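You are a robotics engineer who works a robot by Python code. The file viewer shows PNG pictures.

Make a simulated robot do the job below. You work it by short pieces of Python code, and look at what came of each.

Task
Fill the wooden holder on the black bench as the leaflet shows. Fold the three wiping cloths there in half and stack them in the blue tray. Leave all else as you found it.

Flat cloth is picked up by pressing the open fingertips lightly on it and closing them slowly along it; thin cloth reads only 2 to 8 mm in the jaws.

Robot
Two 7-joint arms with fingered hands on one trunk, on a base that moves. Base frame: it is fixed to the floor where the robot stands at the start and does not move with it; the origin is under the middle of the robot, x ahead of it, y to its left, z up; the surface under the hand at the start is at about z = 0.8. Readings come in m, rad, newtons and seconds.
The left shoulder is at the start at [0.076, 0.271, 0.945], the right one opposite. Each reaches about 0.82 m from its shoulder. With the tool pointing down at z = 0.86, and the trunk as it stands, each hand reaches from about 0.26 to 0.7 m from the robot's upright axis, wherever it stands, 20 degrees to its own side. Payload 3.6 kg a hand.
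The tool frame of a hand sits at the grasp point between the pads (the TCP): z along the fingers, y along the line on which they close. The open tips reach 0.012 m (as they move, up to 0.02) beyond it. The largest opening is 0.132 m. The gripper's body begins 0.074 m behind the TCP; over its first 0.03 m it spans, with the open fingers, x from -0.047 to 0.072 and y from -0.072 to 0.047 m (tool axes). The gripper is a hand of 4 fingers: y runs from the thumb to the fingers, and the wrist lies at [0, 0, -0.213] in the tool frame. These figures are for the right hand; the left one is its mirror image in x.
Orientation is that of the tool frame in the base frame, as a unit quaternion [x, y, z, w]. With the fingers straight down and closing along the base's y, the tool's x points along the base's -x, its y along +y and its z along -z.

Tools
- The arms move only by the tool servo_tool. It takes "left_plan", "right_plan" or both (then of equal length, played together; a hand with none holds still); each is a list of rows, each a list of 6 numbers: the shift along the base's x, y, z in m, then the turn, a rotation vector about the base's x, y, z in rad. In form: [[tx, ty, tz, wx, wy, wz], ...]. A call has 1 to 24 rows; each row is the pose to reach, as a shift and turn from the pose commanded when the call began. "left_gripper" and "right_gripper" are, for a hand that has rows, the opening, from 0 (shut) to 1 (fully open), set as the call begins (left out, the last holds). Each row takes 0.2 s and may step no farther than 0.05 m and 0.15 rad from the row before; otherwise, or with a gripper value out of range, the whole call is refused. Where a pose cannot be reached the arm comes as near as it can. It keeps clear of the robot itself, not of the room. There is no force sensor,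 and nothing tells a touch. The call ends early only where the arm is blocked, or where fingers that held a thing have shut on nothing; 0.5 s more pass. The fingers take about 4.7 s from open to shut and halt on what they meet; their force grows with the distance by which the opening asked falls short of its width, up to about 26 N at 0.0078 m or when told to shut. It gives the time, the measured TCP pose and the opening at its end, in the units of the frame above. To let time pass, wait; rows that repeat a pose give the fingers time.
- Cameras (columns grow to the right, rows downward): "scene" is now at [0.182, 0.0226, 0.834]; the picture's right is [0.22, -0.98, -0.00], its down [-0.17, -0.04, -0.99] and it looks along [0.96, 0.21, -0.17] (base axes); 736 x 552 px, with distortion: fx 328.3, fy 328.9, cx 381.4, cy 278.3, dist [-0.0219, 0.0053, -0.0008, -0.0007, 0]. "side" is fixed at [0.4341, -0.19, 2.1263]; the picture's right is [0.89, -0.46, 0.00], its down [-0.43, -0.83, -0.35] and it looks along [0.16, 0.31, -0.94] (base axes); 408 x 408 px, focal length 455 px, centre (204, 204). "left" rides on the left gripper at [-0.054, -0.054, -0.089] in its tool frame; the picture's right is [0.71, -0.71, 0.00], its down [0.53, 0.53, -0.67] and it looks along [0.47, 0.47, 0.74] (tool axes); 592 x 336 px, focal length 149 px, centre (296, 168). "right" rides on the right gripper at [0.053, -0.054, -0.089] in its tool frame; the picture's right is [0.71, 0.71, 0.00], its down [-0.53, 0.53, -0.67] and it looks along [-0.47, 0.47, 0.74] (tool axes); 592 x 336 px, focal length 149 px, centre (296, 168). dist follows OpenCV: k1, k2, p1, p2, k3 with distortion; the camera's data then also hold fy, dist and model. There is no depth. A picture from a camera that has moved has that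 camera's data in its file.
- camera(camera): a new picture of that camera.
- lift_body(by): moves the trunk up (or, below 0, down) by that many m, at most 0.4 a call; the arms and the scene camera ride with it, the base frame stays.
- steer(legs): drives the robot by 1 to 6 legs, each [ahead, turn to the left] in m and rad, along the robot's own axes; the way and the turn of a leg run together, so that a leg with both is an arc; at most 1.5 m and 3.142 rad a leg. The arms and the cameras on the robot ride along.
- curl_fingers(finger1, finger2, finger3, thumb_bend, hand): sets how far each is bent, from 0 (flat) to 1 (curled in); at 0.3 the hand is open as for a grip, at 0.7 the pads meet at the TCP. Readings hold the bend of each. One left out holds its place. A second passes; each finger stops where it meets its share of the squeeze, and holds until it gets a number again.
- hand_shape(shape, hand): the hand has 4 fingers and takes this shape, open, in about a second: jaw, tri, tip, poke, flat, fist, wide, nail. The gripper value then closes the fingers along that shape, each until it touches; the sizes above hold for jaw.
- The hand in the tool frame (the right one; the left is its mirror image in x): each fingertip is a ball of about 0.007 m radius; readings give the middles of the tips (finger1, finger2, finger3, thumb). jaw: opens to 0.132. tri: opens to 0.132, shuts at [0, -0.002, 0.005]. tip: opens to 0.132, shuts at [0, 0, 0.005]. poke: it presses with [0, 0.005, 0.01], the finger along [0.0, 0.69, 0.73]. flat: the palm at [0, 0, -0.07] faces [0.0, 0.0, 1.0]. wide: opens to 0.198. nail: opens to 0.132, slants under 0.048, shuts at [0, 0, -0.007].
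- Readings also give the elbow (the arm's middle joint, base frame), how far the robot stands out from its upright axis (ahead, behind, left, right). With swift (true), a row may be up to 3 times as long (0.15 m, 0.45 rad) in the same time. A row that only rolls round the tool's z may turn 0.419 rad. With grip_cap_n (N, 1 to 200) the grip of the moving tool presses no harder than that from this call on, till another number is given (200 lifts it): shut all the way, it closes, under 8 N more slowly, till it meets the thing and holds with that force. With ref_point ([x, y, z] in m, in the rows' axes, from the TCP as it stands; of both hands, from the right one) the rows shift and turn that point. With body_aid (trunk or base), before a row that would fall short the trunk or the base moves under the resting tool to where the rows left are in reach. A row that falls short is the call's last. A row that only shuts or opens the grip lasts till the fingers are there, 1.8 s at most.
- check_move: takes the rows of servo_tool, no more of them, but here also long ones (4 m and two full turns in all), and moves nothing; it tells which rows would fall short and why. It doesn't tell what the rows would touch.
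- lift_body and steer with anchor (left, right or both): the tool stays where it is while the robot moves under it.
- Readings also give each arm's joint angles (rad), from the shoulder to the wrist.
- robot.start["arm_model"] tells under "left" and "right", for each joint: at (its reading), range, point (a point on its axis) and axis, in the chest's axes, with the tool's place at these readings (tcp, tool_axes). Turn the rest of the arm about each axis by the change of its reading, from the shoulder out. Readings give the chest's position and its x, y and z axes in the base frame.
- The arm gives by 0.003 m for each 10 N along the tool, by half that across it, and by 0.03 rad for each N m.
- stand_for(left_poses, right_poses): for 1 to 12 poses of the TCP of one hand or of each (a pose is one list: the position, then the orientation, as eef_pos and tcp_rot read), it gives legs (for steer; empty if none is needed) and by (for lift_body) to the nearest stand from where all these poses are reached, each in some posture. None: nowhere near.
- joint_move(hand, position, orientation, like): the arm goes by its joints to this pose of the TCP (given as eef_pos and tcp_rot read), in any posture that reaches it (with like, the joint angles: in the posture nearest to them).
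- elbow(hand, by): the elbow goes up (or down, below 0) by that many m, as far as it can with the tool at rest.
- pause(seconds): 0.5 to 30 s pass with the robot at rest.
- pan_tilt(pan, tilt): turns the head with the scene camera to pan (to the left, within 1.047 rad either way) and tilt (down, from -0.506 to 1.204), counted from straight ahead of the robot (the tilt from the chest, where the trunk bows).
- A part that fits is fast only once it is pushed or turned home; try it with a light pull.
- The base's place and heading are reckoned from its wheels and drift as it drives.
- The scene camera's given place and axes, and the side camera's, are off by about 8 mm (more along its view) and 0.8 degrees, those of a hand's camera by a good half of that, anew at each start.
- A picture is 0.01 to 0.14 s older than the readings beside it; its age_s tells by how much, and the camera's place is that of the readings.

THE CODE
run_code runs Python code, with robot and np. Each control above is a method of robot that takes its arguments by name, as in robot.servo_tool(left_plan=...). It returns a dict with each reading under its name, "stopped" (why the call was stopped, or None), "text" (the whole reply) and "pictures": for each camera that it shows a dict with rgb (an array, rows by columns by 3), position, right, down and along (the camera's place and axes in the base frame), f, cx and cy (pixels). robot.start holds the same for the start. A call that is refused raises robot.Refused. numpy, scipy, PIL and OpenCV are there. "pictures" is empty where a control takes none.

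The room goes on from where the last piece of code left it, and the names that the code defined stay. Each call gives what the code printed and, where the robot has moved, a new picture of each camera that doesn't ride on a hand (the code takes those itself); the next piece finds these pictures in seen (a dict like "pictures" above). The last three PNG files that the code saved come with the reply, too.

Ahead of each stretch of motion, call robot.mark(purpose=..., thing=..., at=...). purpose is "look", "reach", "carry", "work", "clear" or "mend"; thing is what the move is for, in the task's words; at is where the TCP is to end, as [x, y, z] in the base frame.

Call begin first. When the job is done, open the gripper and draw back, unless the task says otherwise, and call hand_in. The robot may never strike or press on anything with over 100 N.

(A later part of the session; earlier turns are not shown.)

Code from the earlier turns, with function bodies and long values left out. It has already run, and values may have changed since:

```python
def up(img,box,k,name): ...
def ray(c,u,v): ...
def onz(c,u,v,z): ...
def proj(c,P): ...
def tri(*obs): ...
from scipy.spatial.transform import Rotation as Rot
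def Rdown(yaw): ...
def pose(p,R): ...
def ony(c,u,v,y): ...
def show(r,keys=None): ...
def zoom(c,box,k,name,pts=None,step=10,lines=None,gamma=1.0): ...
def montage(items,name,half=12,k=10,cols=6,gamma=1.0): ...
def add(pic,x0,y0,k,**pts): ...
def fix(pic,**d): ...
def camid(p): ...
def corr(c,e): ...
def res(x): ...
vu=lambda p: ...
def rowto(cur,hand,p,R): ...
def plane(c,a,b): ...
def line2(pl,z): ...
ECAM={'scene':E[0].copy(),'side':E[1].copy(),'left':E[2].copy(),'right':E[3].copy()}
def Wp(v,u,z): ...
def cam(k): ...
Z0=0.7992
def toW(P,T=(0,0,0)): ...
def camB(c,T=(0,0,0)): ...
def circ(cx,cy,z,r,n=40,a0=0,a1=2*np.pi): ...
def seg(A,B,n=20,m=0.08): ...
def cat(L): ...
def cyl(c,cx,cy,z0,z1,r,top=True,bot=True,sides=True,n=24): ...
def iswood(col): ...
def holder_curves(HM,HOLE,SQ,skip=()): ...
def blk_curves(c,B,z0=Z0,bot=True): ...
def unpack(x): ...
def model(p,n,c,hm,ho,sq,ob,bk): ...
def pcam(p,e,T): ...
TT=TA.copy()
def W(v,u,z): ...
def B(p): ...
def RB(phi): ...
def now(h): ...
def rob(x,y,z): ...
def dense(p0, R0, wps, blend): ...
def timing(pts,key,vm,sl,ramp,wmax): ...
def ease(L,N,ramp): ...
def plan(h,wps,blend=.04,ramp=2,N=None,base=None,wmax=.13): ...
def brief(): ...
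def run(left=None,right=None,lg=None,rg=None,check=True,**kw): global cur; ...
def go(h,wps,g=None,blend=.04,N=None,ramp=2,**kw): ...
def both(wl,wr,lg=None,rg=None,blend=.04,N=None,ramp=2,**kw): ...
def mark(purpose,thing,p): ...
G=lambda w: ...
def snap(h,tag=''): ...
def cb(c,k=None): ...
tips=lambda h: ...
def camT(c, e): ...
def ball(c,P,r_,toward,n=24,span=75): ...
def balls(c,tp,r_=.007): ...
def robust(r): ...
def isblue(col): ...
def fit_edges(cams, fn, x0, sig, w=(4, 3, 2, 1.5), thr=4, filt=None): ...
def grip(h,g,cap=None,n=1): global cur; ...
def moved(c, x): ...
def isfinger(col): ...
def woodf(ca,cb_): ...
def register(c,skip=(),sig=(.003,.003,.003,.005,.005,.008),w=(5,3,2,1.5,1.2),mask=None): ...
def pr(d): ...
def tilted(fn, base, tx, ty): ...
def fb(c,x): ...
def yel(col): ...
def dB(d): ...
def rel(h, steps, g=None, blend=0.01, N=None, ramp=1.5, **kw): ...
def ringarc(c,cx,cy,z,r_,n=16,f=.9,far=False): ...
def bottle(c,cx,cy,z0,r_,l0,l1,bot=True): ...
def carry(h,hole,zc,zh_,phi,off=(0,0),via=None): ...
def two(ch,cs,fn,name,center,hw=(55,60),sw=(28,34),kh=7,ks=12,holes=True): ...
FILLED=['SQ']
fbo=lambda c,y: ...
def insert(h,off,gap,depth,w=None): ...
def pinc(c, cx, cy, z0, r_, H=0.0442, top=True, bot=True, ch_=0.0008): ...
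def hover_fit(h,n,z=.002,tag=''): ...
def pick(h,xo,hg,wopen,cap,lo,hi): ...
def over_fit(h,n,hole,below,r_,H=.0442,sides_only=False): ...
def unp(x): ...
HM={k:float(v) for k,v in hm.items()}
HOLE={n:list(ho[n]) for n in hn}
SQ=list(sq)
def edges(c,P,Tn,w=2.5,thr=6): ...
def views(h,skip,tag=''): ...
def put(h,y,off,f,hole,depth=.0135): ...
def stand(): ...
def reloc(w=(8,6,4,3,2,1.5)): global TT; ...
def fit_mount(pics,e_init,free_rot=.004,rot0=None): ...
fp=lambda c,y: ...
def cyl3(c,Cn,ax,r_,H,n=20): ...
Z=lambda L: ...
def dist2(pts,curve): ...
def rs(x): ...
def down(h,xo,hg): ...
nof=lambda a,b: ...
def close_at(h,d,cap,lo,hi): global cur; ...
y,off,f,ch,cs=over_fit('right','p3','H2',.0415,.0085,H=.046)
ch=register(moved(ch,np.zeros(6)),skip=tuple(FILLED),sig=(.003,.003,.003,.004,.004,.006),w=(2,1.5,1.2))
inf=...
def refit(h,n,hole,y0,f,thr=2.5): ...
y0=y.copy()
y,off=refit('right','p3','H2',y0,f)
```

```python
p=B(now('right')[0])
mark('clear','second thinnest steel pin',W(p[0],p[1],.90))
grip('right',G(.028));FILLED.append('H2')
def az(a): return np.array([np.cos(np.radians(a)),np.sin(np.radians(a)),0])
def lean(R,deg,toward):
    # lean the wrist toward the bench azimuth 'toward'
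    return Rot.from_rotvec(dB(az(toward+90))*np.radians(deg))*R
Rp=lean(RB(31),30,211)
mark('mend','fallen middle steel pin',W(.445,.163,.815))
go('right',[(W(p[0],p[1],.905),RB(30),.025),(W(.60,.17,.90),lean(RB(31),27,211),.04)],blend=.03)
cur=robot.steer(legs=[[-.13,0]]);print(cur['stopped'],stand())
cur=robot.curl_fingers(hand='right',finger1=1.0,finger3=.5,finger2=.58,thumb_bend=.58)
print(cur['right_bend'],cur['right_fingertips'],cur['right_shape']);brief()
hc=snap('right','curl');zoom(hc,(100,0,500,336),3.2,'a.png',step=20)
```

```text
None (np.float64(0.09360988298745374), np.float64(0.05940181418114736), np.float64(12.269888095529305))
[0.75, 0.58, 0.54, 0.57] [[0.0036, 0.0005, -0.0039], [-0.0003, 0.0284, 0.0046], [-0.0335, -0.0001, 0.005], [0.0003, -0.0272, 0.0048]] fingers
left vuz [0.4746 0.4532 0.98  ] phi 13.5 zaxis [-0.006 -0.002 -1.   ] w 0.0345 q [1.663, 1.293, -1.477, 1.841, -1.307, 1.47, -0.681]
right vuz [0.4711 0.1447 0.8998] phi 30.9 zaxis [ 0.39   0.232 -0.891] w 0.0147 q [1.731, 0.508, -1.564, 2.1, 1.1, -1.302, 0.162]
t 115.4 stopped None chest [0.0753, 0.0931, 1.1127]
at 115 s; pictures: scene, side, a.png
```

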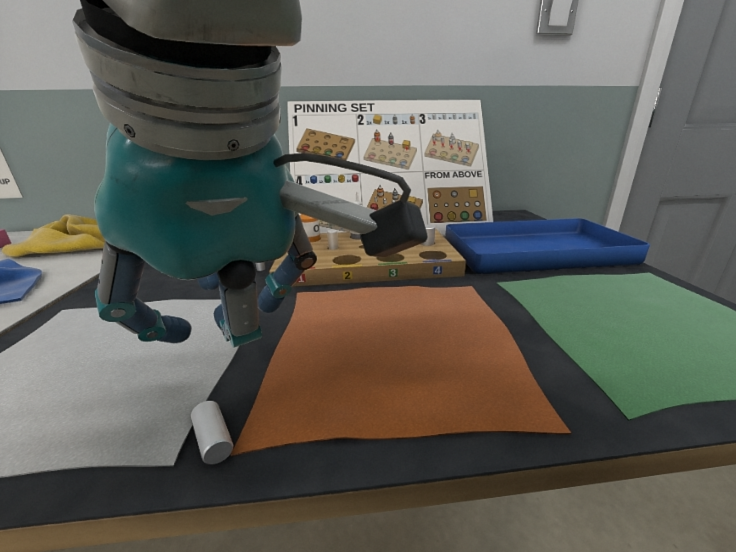

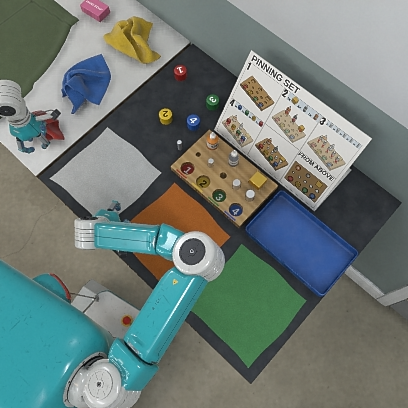

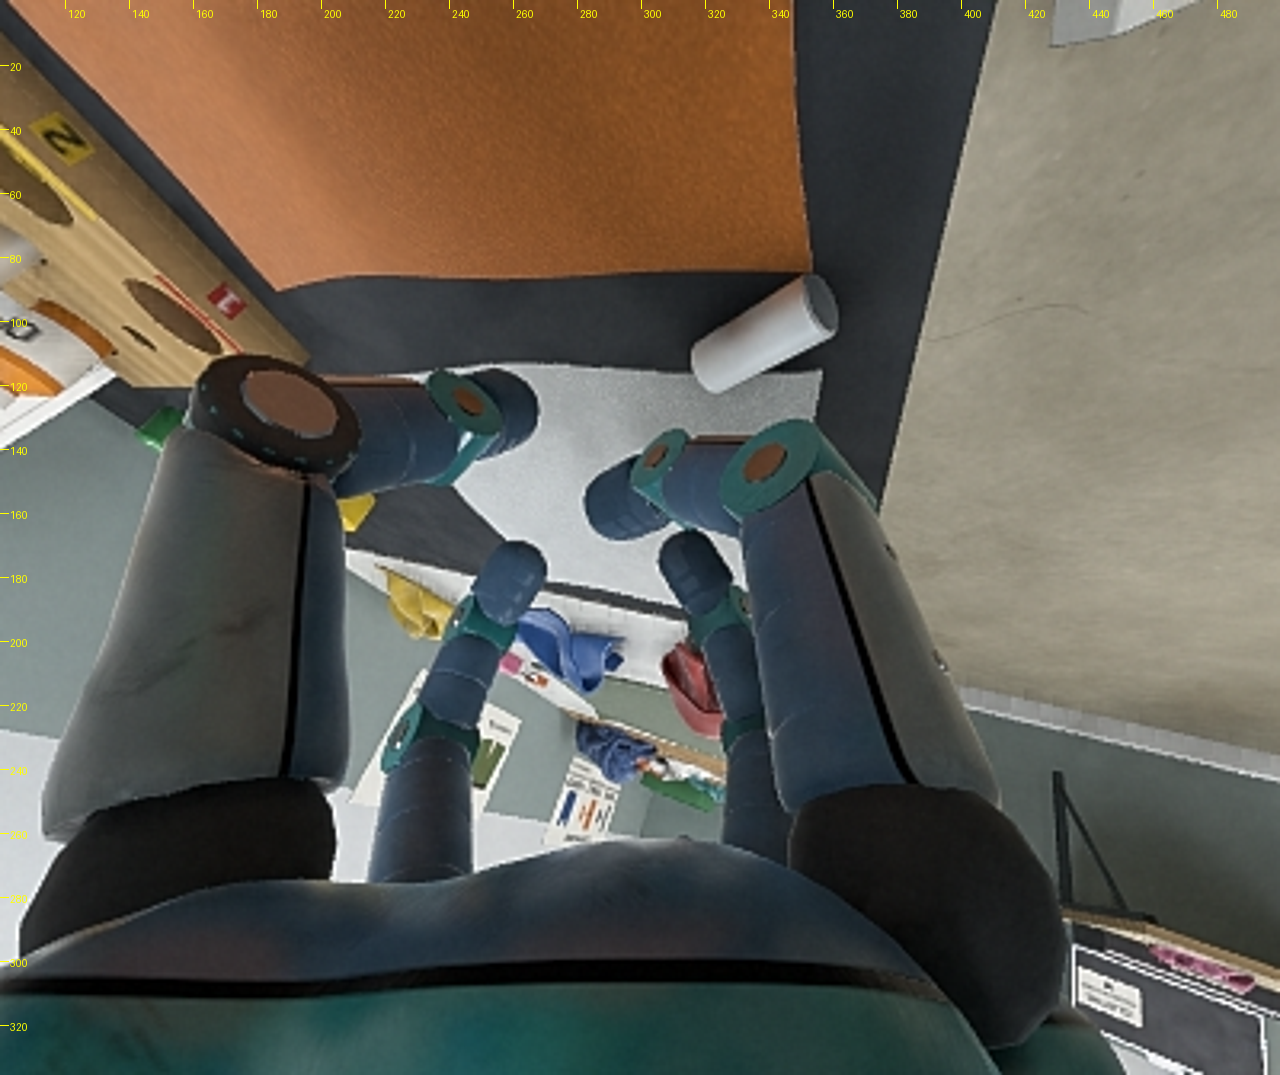

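```python
print(robot.check_move(right_plan=[[0]*6])['text'])
cur=robot.pause(seconds=1.5)
print(cur['time_s'],cur['right_bend'],cur['right_fingertips'],cur['right_shape'])
hc=snap('right','curl');zoom(hc,(180,70,400,260),5,'a.png',step=20)
zoom(cam('scene'),(80,220,330,480),4,'b.png',step=20)
```

```text
every row is in reach
right fingertips at the last pose, as now bent (base frame): [[0.389, 0.29, 0.902], [0.372, 0.313, 0.896], [0.412, 0.318, 0.911], [0.415, 0.277, 0.896]]
116.9 [0.91, 0.58, 0.5, 0.57] [[-0.0156, -0.0006, -0.0246], [-0.0003, 0.0284, 0.0046], [-0.0401, 0.0009, 0.0053], [0.0003, -0.0272, 0.0048]] fingers
at 117 s; pictures: scene, side, a.png, b.png
```

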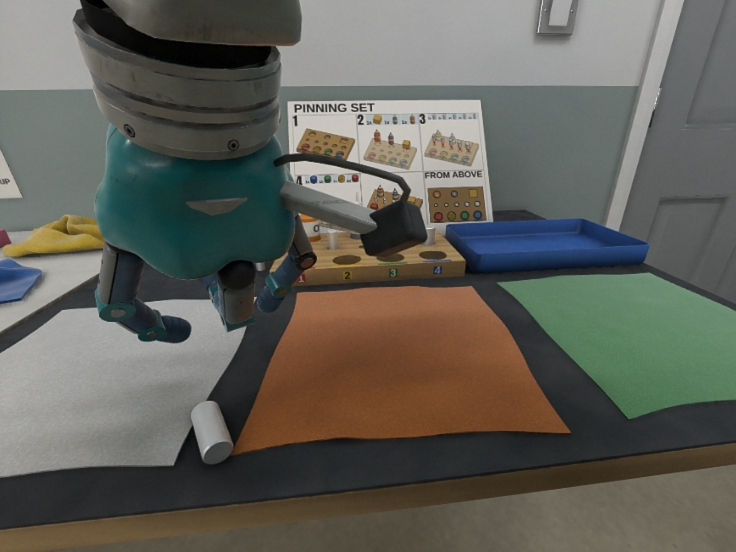

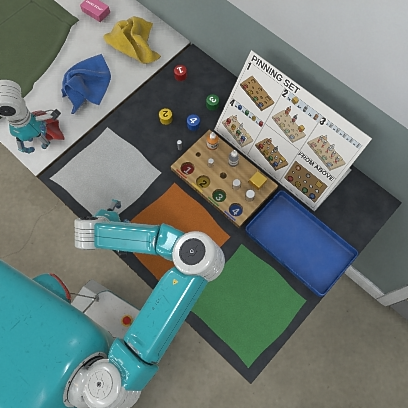

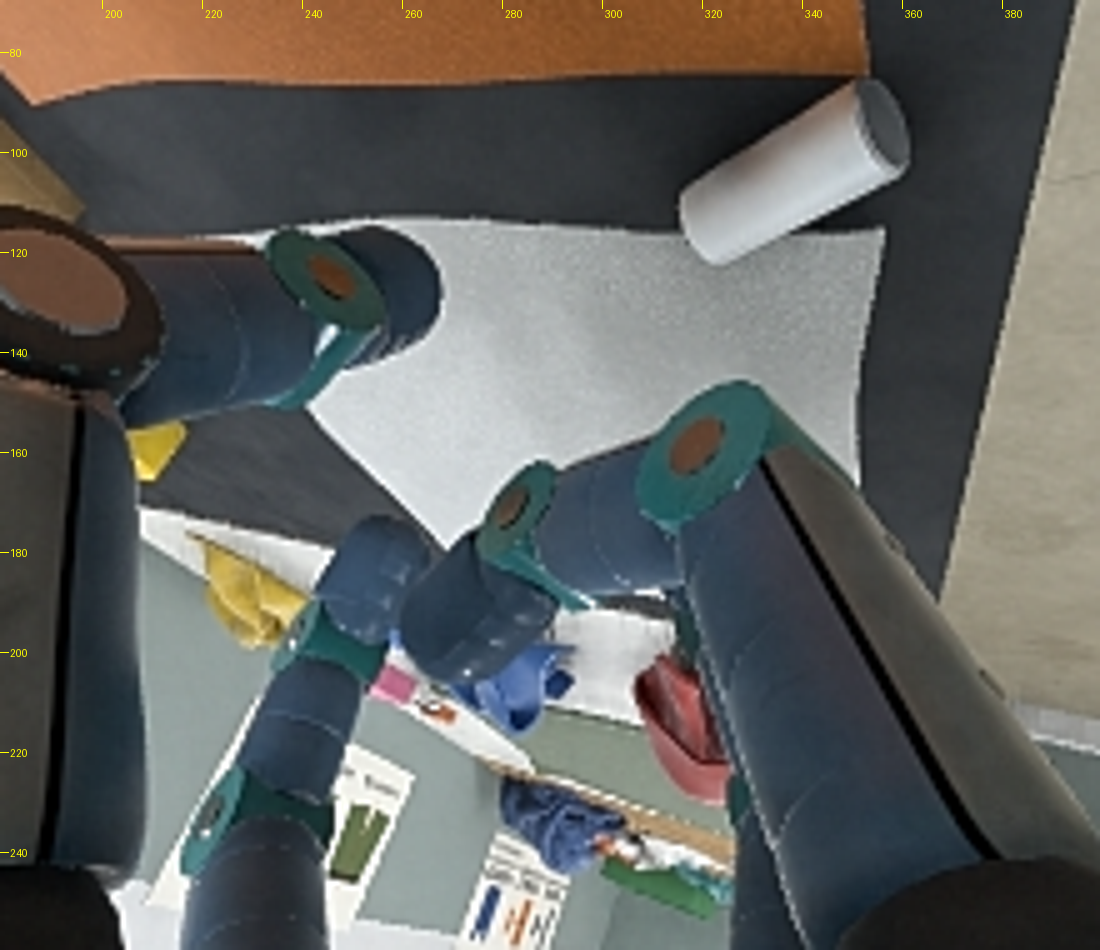

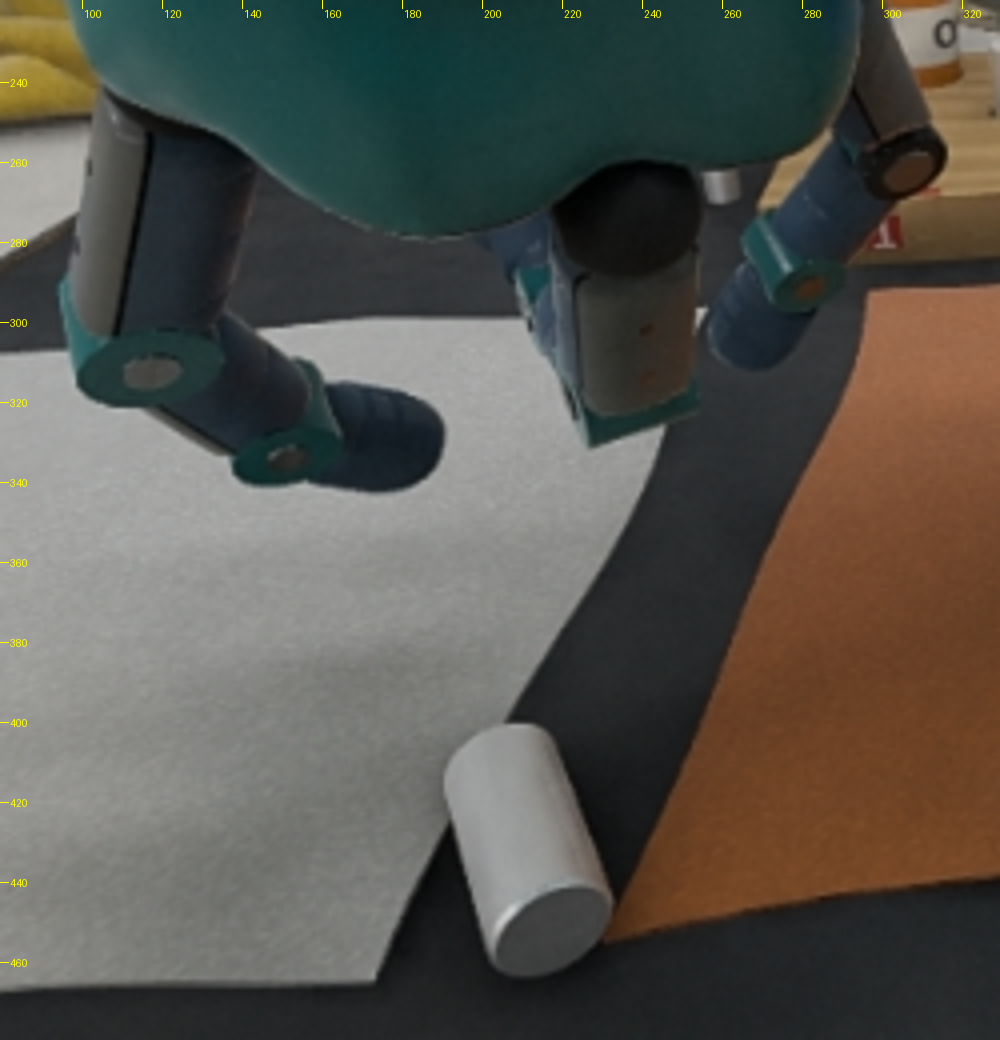

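```python
cs=reloc(w=(5,4,3,2,1.5))
def lying(c,x):
    ax=np.array([np.cos(x[3]),np.sin(x[3]),x[6]]);m=cyl3(c,x[:3],ax,x[4],x[5],16)
    sg=np.sign((c['position']-x[:3])@ax)
    if sg<0: m=cyl3(c,x[:3],-ax,x[4],x[5],16)
    return cat([m['top'],m['bot'],(m['s1'][0][2:-2],m['s1'][1][2:-2]),(m['s2'][0][2:-2],m['s2'][1][2:-2])])
x0=[.4595,.1695,Z0+.01,np.radians(211),.010,.0445,0]
xs_,inf=fit_edges([cs],lying,x0,[.004,.004,.001,.05,.0002,.0005,.01],w=(8,6,4,3,2,1.5),thr=3,filt=nof);print('scene',xs_,np.degrees(xs_[3]),inf)
ch=cb(hc)
xh,inf=fit_edges([ch],lying,xs_,[.004,.004,.003,.05,.0001,.0003,.01],w=(6,4,3,2,1.5),thr=3,filt=nof);print('hand',xh,np.degrees(xh[3]),inf)
two(ch,cs,None,'a.png',xh[:3],hw=(40,35),sw=(40,45),kh=8,ks=7,holes=False)
zoom(ch,(300,70,380,140),8,'a.png',pts=proj(ch,lying(ch,xh)[0]));zoom(cs,(170,385,250,475),7,'b.png',pts=proj(cs,lying(cs,xs_)[0]))
A_=np.degrees(xh[3]);pin_pt=xh[:3]+az(A_)*.0135+[0,0,.0015]
for lam in(35,40,45):
    R=lean(RB(A_-180),lam,A_);tcp=W(*pin_pt)-R.apply([0,0,.005])
    print(lam,robot.check_move(right_plan=plan('right',[(tcp+[0,0,.025],R,.02),(tcp,R,.01)]).tolist())['text'])
```

```text
reloc [-0.0029  0.0046  0.0061] -> [-0.0017  0.0034  0.0052 -0.0016  0.0021 -0.0036] 149 0.6754532181729137
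scene [0.459  0.1687 0.8085 3.6709 0.0099 0.044  0.0117] 210.3260100882617 {'n': [60], 'rms': 0.44, 'sd': array([0.0008, 0.0005, 0.0009, 0.0023, 0.0001, 0.0003, 0.0082])}
hand [0.4554 0.1695 0.8089 3.6776 0.0098 0.0441 0.0198] 210.71021991563677 {'n': [70], 'rms': 0.6, 'sd': array([0.0002, 0.0006, 0.0009, 0.0049, 0.0001, 0.0003, 0.0058])}
35 every row is in reach
right fingertips at the last pose, as now bent (base frame): [[0.359, 0.297, 0.844], [0.34, 0.319, 0.811], [0.383, 0.326, 0.834], [0.383, 0.283, 0.811]]
40 every row is in reach
right fingertips at the last pose, as now bent (base frame): [[0.357, 0.295, 0.843], [0.34, 0.319, 0.811], [0.381, 0.324, 0.836], [0.383, 0.283, 0.811]]
45 every row is in reach
right fingertips at the last pose, as now bent (base frame): [[0.355, 0.293, 0.843], [0.34, 0.319, 0.811], [0.38, 0.323, 0.839], [0.383, 0.283, 0.811]]
at 117 s; pictures: scene, side, a.png, b.png
```

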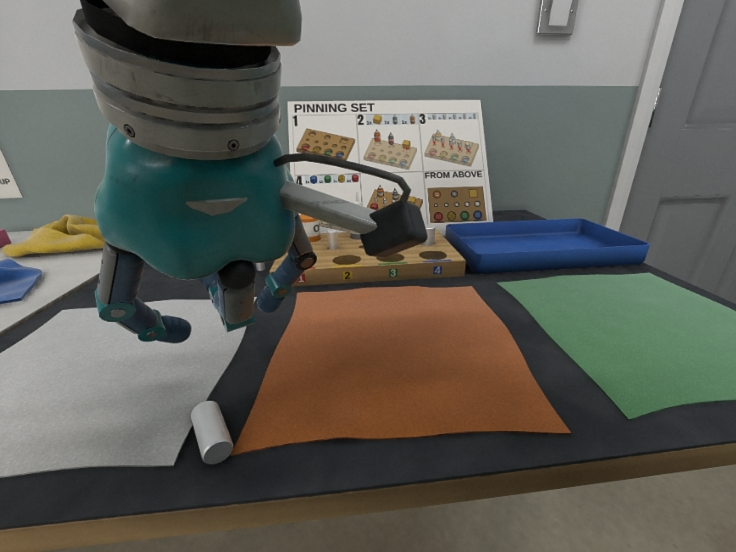

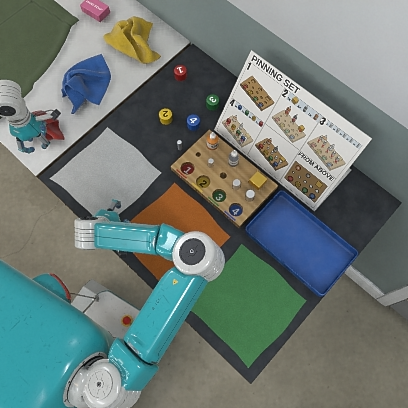

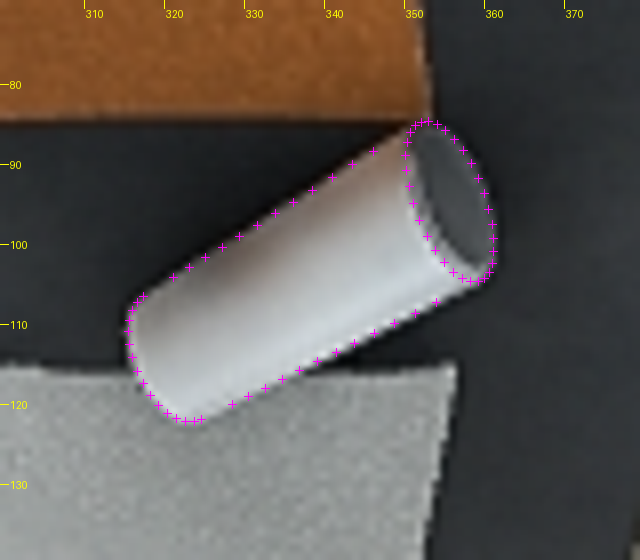

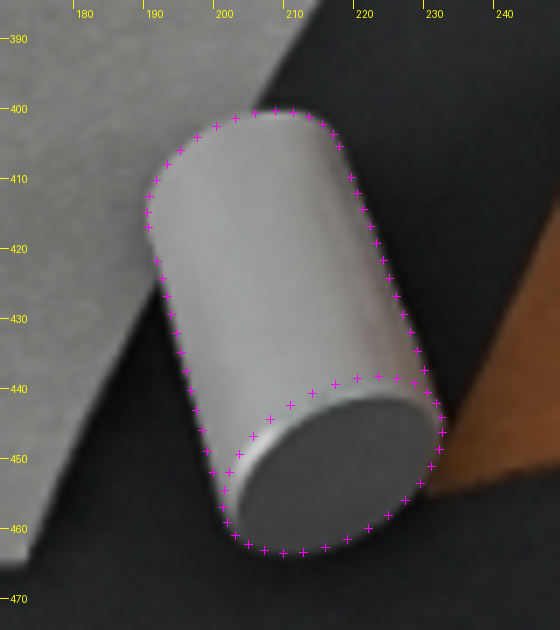

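```python
LAM=42;Rg=lean(RB(A_-180),LAM,A_);pin_pt=xh[:3]+az(A_)*.0125+[0,0,.001]
tcp=W(*pin_pt)-Rg.apply([0,0,.005])
for phi_,ln in((-60,46),(-90,46),(-30,46),(-120,46)):
    Rs_=lean(RB(phi_),ln,phi_)
    rows=plan('right',[(tcp+[0,0,.05],Rg,.03),(W(.52,-.128,.87),Rs_,.03),(W(.52,-.128,.838),Rs_,.02)],wmax=.145)
    idx=np.unique(np.linspace(0,len(rows)-1,20).astype(int))
    print(phi_,len(rows),robot.check_move(right_plan=rows[idx].tolist())['text'])
go('right',[(tcp+[0,0,.045],Rg,.02),(tcp+[0,0,.021],Rg,.012)],blend=.02)
brief();print(cur['right_bend'],cur['right_fingertips'])
hc2=snap('right','pre');ch2=cb(hc2)
xh2,inf=fit_edges([ch2],lying,xh,[.004,.004,.003,.05,.0001,.0003,.01],w=(4,3,2,1.5),thr=3,filt=nof);print('hand',xh2,np.degrees(xh2[3]),inf)
xh3,inf=fit_edges([ch,ch2],lying,xh2,[.004,.004,.003,.05,.0001,.0003,.01],w=(3,2,1.5),thr=3,filt=nof);print('both',xh3,np.degrees(xh3[3]),inf)
print(tips('right'))
zoom(ch2,(220,70,380,220),6,'a.png',pts=np.vstack([proj(ch2,lying(ch2,xh2)[0]),proj(ch2,tips('right'))]),step=20)
zoom(cam('scene'),(90,300,330,500),4.5,'b.png',step=20)
```

```text
-60 20 every row is in reach
right fingertips at the last pose, as now bent (base frame): [[0.553, 0.034, 0.845], [0.547, 0.076, 0.835], [0.55, 0.037, 0.806], [0.51, 0.034, 0.835]]
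-90 23 every row is in reach
right fingertips at the last pose, as now bent (base frame): [[0.541, 0.026, 0.845], [0.556, 0.065, 0.835], [0.539, 0.03, 0.806], [0.504, 0.047, 0.835]]
-30 18 every row is in reach
right fingertips at the last pose, as now bent (base frame): [[0.559, 0.048, 0.845], [0.533, 0.081, 0.835], [0.555, 0.048, 0.806], [0.523, 0.026, 0.835]]
-120 25 every row is in reach
right fingertips at the last pose, as now bent (base frame): [[0.526, 0.025, 0.845], [0.56, 0.051, 0.835], [0.527, 0.029, 0.806], [0.504, 0.061, 0.835]]
left vuz [0.473 0.454 0.98 ] phi 13.6 zaxis [-0.006 -0.002 -1.   ] w 0.0345 q [1.663, 1.293, -1.477, 1.841, -1.307, 1.47, -0.681]
right vuz [0.442  0.1614 0.8346] phi 31.0 zaxis [ 0.572  0.343 -0.745] w 0.0396 q [1.607, 0.297, -1.763, 2.142, 0.592, -1.471, 0.497]
t 118.6 stopped None chest [0.0753, 0.0931, 1.1127]
[1.0, 0.58, 0.5, 0.57] [[-0.0171, 0.0, -0.0384], [-0.0003, 0.0284, 0.0046], [-0.0401, 0.0009, 0.0053], [0.0003, -0.0272, 0.0048]]
hand [ 0.4566  0.1713  0.8065  3.6532  0.0097  0.0442 -0.0267] 209.31473473301946 {'n': [69], 'rms': 1.11, 'sd': array([0.0006, 0.0007, 0.0005, 0.0046, 0.0001, 0.0003, 0.0048])}
both [ 0.4558  0.1706  0.807   3.6602  0.0098  0.0445 -0.0277] 209.71547056782512 {'n': [71, 69], 'rms': 0.92, 'sd': array([0.0001, 0.0001, 0.0001, 0.0031, 0.    , 0.0002, 0.0035])}
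[[0.431  0.1548 0.8746]
 [0.4302 0.1874 0.8313]
 [0.4702 0.1794 0.8574]
 [0.4586 0.1396 0.8309]]
at 119 s; pictures: scene, side, a.png, b.png
```

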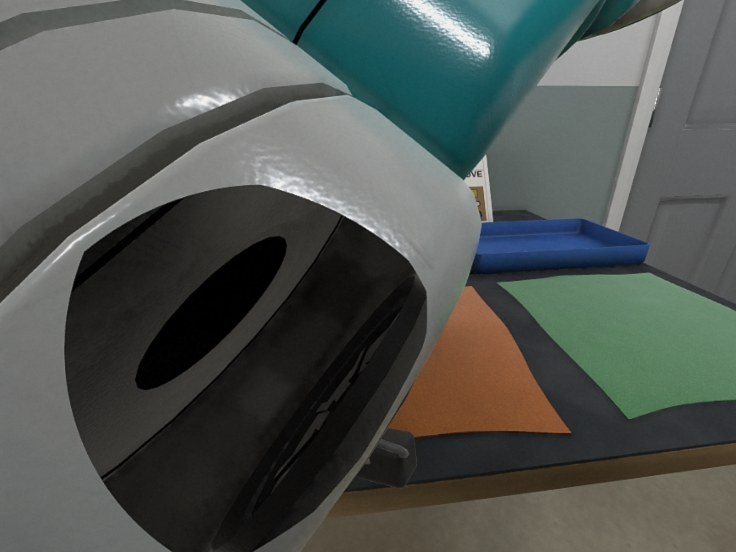

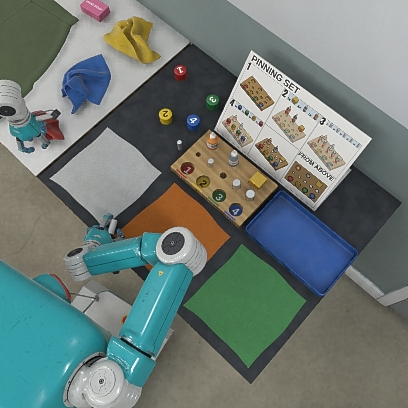

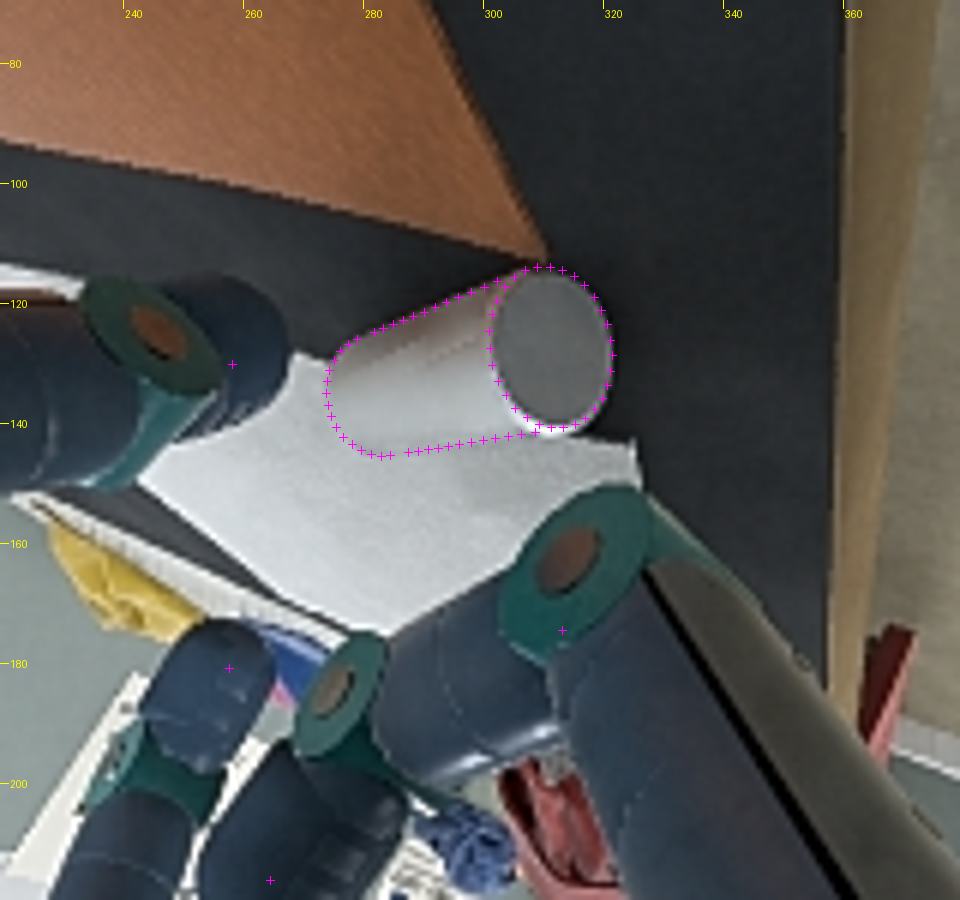

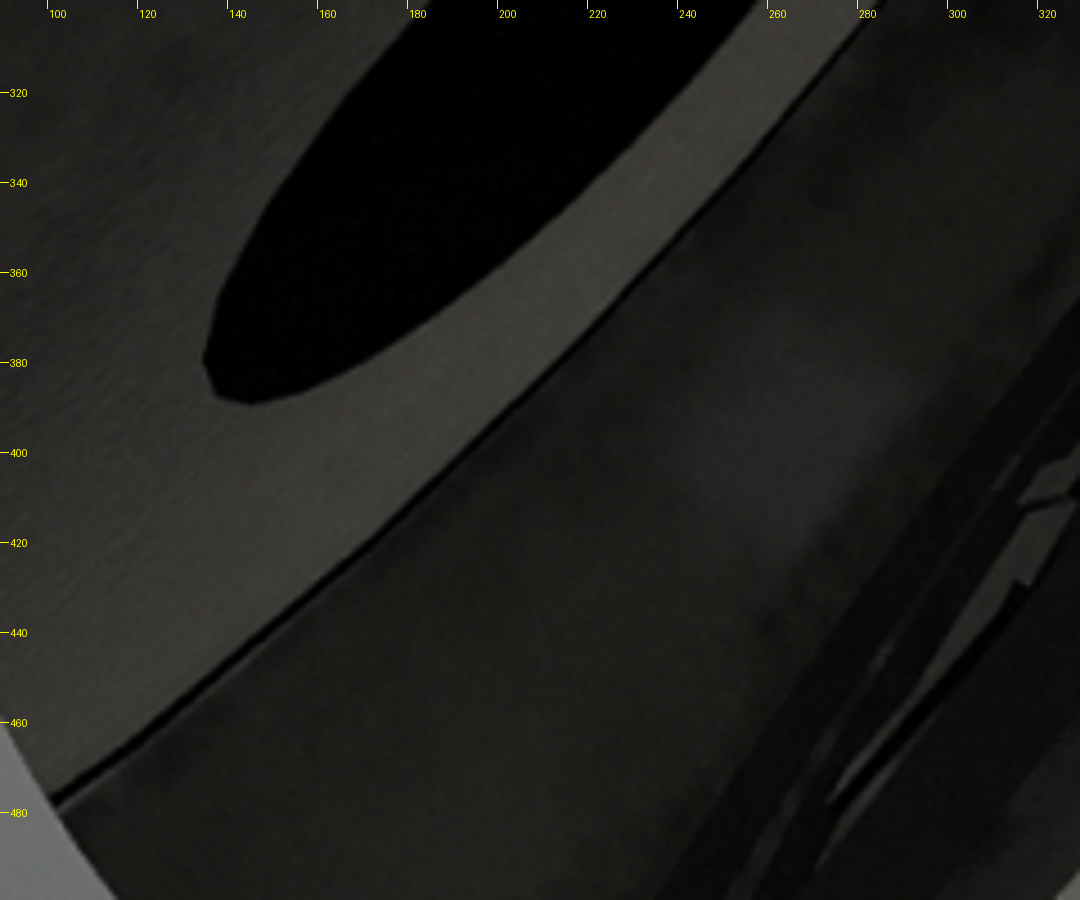

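```python
rel('right',[([.0008,.0011,-.008],None,.006),([.0008,.0011,-.022],None,.005)],grip_cap_n=20)
print(tips('right'),cur['right_fingertips'],cur['stopped'])
assert abs(tips('right')[1,2]-.809)<.002
cur=robot.curl_fingers(hand='right',finger2=.72,thumb_bend=.72,finger3=.57)
print(cur['time_s'],cur['right_bend'],cur['right_fingertips'],cur['right_width'])
hc3=snap('right','pinch');ch3=cb(hc3)
zoom(ch3,(220,90,380,220),7,'a.png',pts=np.vstack([proj(ch3,lying(ch3,xh3)[0]),proj(ch3,tips('right'))]),step=20)
```

```text
[[0.4309 0.1563 0.8527]
 [0.4301 0.1889 0.8094]
 [0.4701 0.1809 0.8354]
 [0.4585 0.1411 0.8089]] [[-0.0171, 0.0, -0.0384], [-0.0003, 0.0284, 0.0046], [-0.0401, 0.0009, 0.0053], [0.0003, -0.0272, 0.0048]] None
121.3 [1.0, 0.57, 0.56, 0.71] [[-0.0171, 0.0, -0.0384], [-0.0001, 0.0244, 0.0101], [-0.0306, 0.0004, 0.0044], [0.0001, -0.0015, 0.0027]] 0.0301
at 121 s; pictures: scene, side, a.png
```

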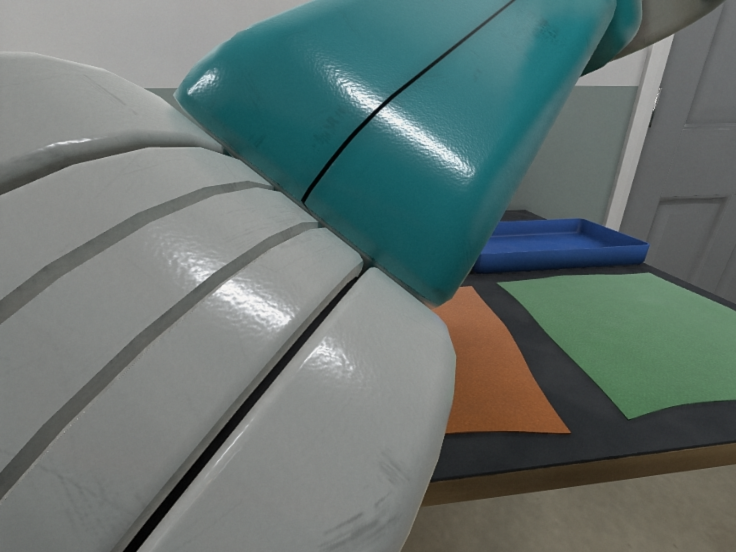

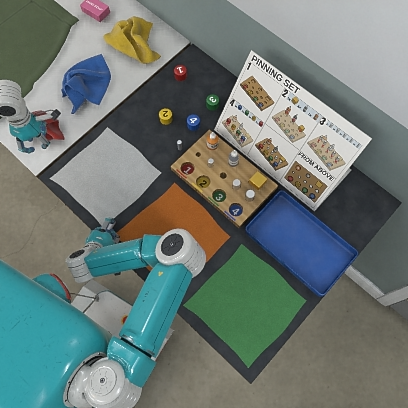

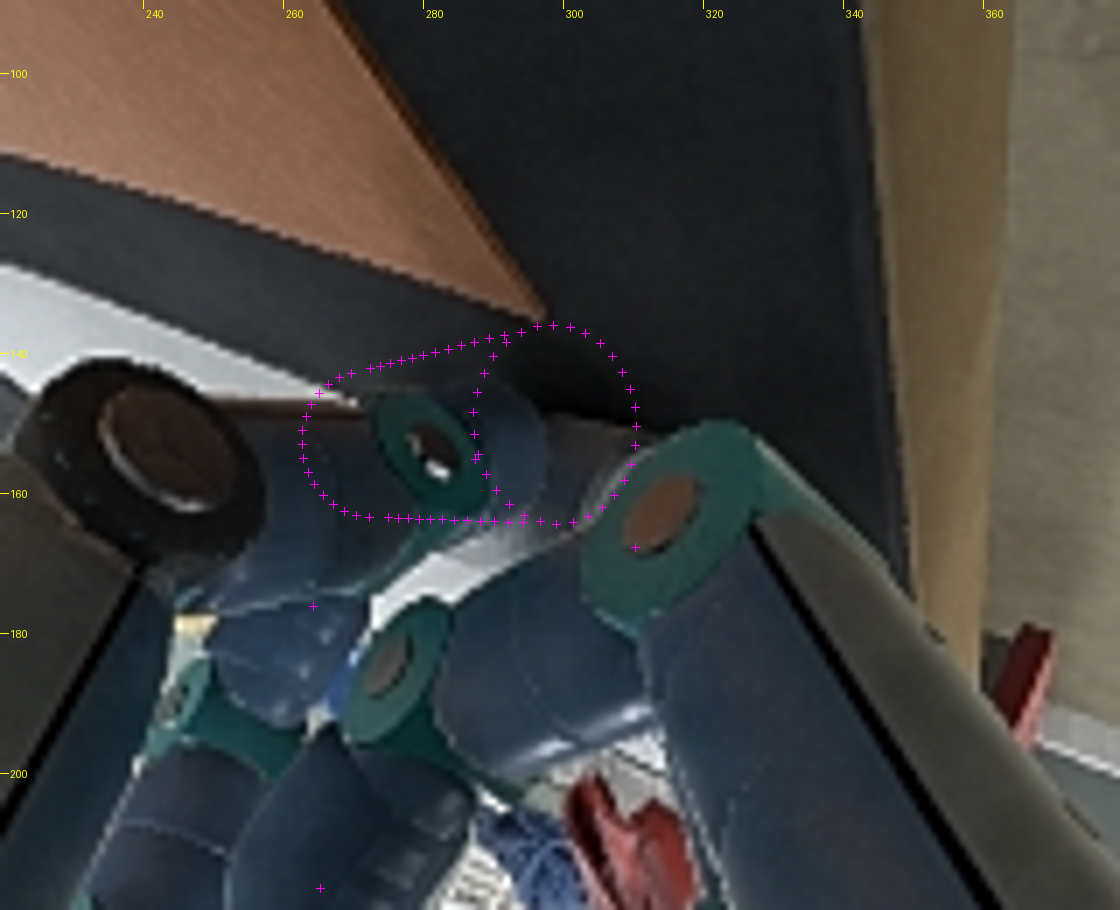

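```python
hc3=snap('right','pinch');ch3=cb(hc3)
zoom(ch3,(240,120,350,210),11,'a.png',step=10,gamma=.6)
zoom(cam('side'),(85,200,135,250),16,'b.png',step=10,gamma=.7)
hl=snap('left','look');zoom(hl,(0,0,592,336),2.2,'c.png',step=50)
print(robot.check_move(right_plan=[[0]*6])['text'])
```

```text
every row is in reach
right fingertips at the last pose, as now bent (base frame): [[0.353, 0.29, 0.852], [0.345, 0.323, 0.805], [0.377, 0.32, 0.829], [0.362, 0.301, 0.811]]
at 121 s; pictures: scene, side, a.png, b.png, c.png
```

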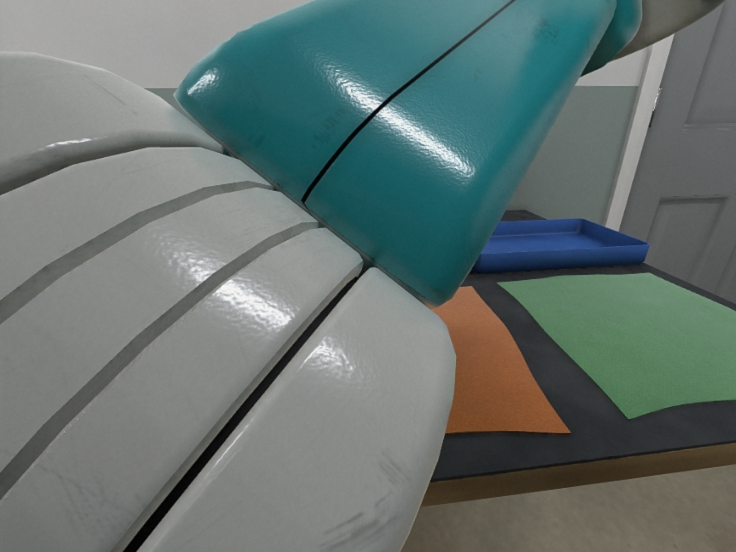

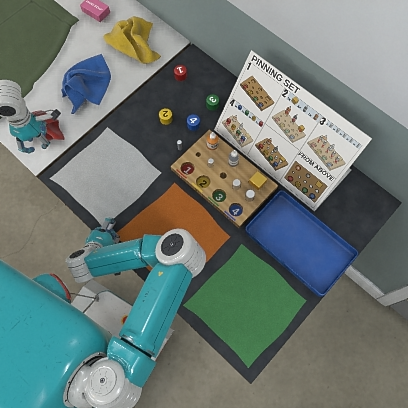

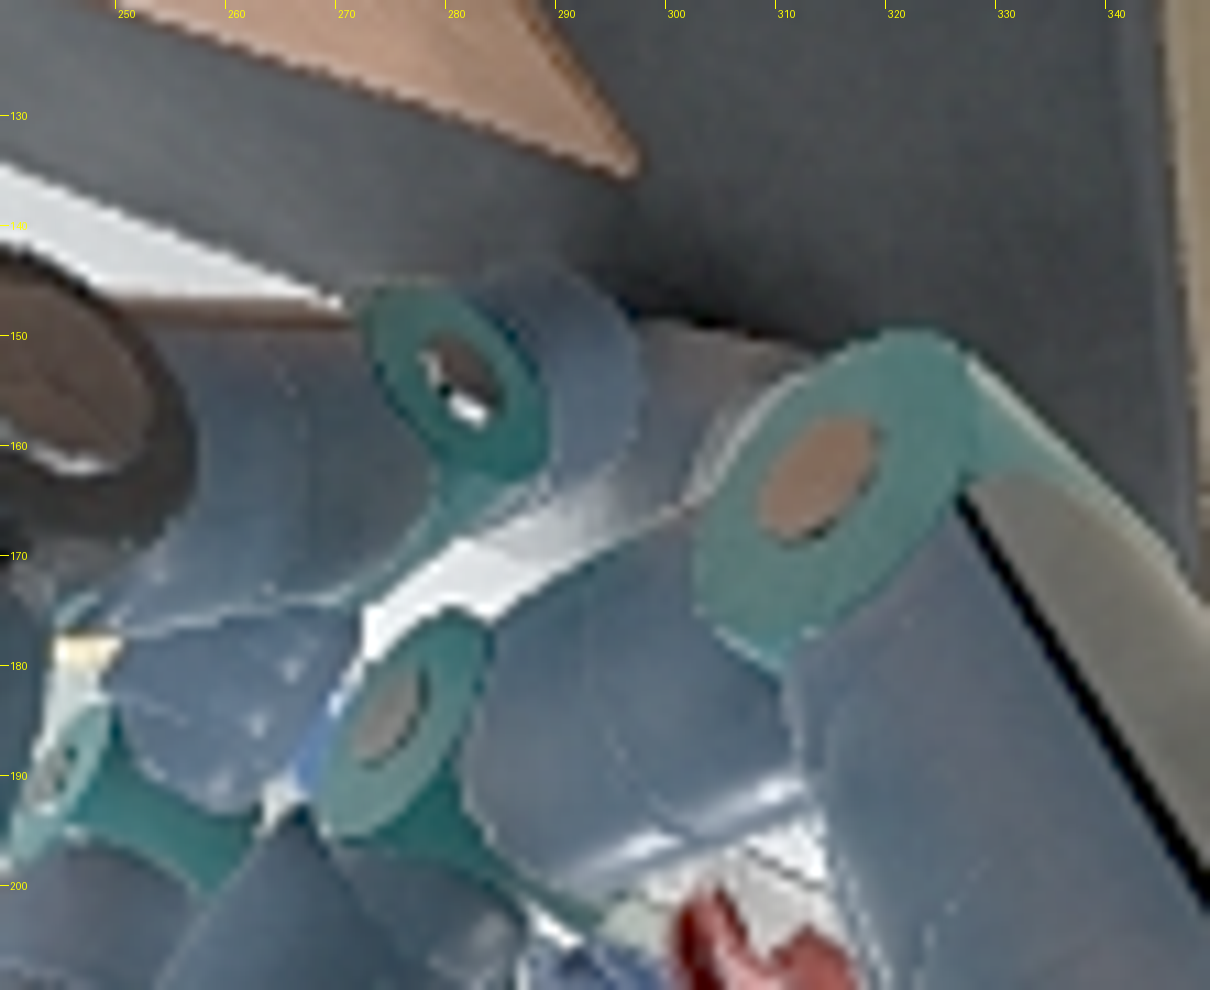

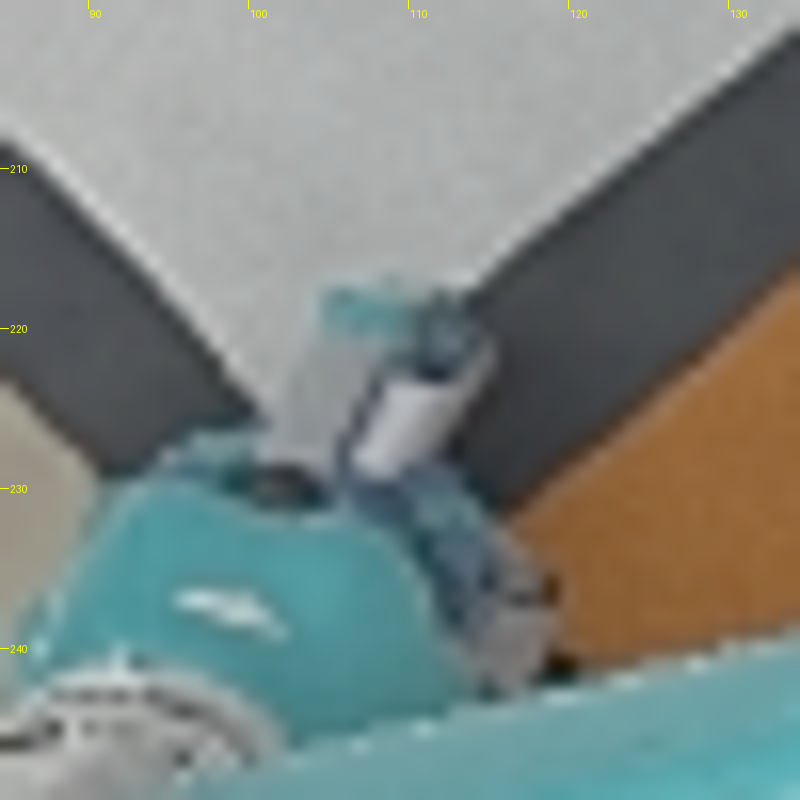

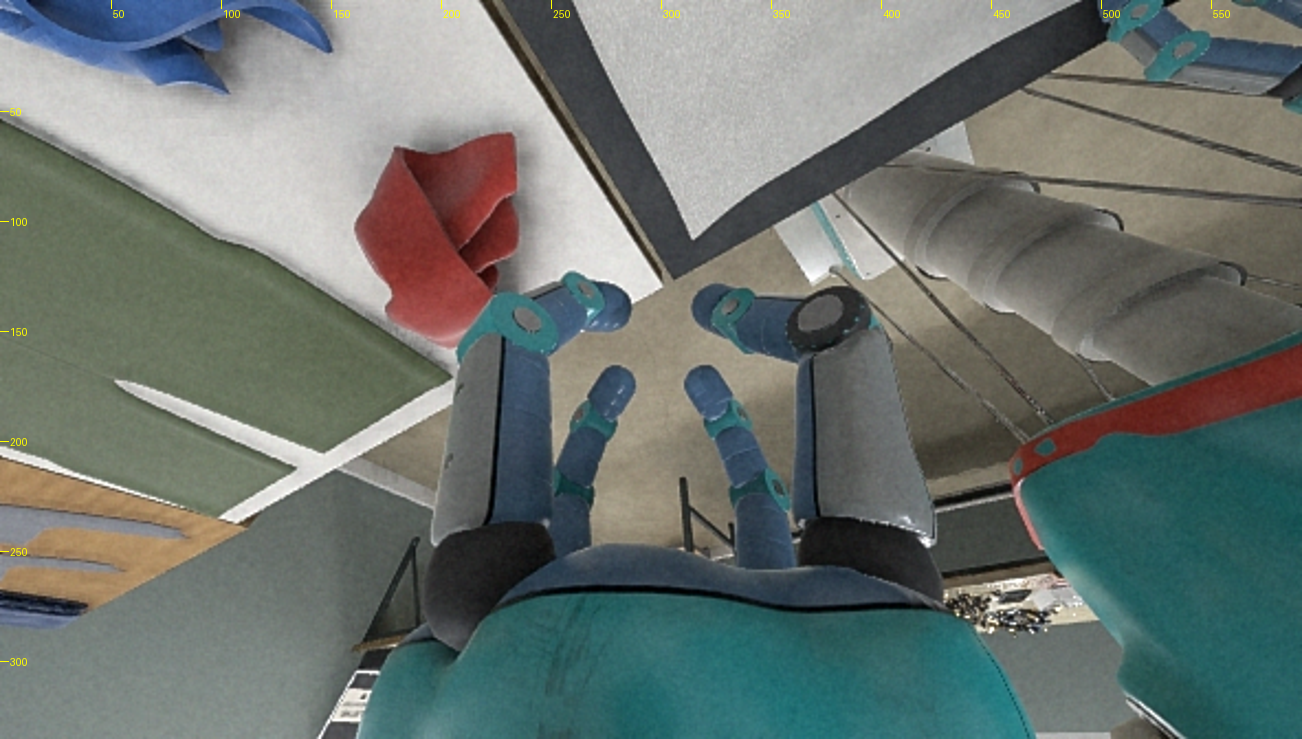

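```python
p,R=now('right');pb=B(p)
go('right',[(W(pb[0],pb[1],pb[2]+.02),R,.008),(W(pb[0]+.05,pb[1]-.05,pb[2]+.028),lean(RB(20),30,200),.02)],blend=.01)
brief();print(cur['right_bend'],cur['right_fingertips'])
hc4=snap('right','lifted');zoom(hc4,(220,100,380,230),7,'a.png',step=10,gamma=.7)
```

```text
left vuz [0.473 0.454 0.98 ] phi 13.6 zaxis [-0.006 -0.002 -1.   ] w 0.0345 q [1.665, 1.295, -1.477, 1.841, -1.306, 1.471, -0.681]
right vuz [0.4928 0.1128 0.8406] phi 19.6 zaxis [ 0.475  0.172 -0.863] w 0.0308 q [1.611, 0.503, -1.682, 2.1, 0.88, -1.361, 0.396]
t 123.4 stopped None chest [0.0756, 0.0933, 1.1118]
[1.0, 0.66, 0.56, 0.71] [[-0.0171, 0.0, -0.0384], [-0.0004, 0.0118, 0.0056], [-0.0306, 0.0004, 0.0044], [0.0005, -0.003, 0.0045]]
at 123 s; pictures: scene, side, a.png
```

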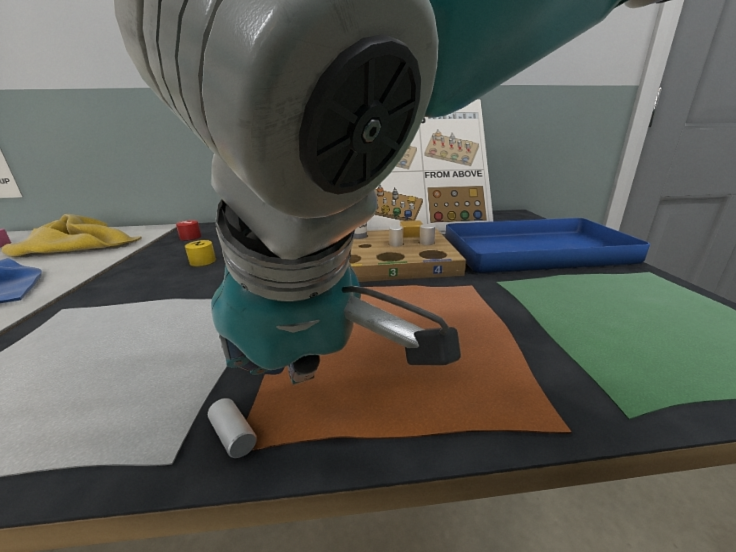

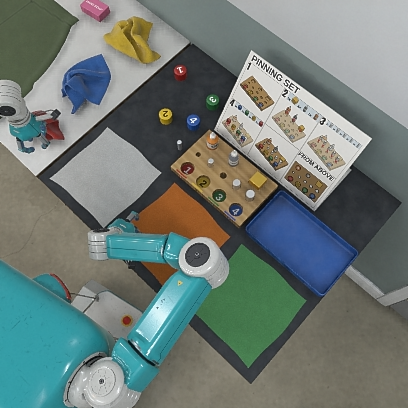

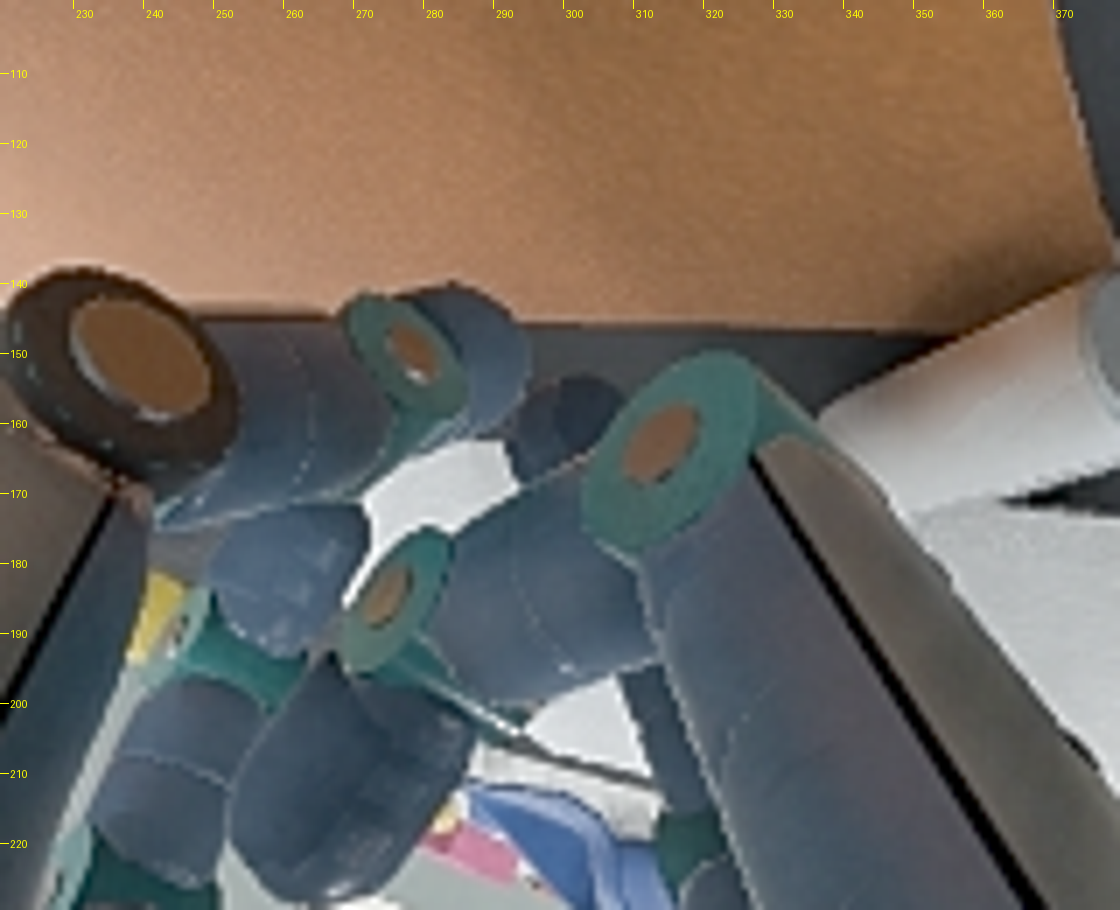

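```python
cs=camB(corr(cam('scene'),ECAM['scene']),TT);cs=moved(cs,np.r_[0,0,-.0016,.0021,-.0036,0])
a=onz(cs,242.5,446,Z0+.0105);b=onz(cs,222,411,Z0+.0105);print(a,b)
x0=[*((a+b)/2)[:2],Z0+.0105,np.arctan2(*(a-b)[1::-1]),.0099,.044,0]
xs2,inf=fit_edges([cs],lying,x0,[.004,.004,.002,.1,.0001,.0003,.03],w=(6,4,3,2,1.5),thr=3,filt=nof);print('scene',xs2,np.degrees(xs2[3]),inf)
zoom(cs,(190,385,280,470),7,'b.png',pts=proj(cs,lying(cs,xs2)[0]))
xa=xs2.copy();xa[:3]+=xh3[:3]-xs_[:3]
ch4=cb(hc4);zoom(ch4,(300,110,420,200),7,'a.png',pts=proj(ch4,lying(ch4,xa)[0]))
print(xa)
```

```text
[0.4405 0.1407 0.8097] [0.4745 0.1651 0.8097]
scene [ 0.4626  0.1557  0.8057 -2.4996  0.0099  0.0433 -0.0379] -143.2193858516997 {'n': [71], 'rms': 0.86, 'sd': array([0.001 , 0.0005, 0.0011, 0.0029, 0.0001, 0.0003, 0.0069])}
[ 0.4594  0.1576  0.8041 -2.4996  0.0099  0.0433 -0.0379]
at 123 s; pictures: b.png, a.png
```

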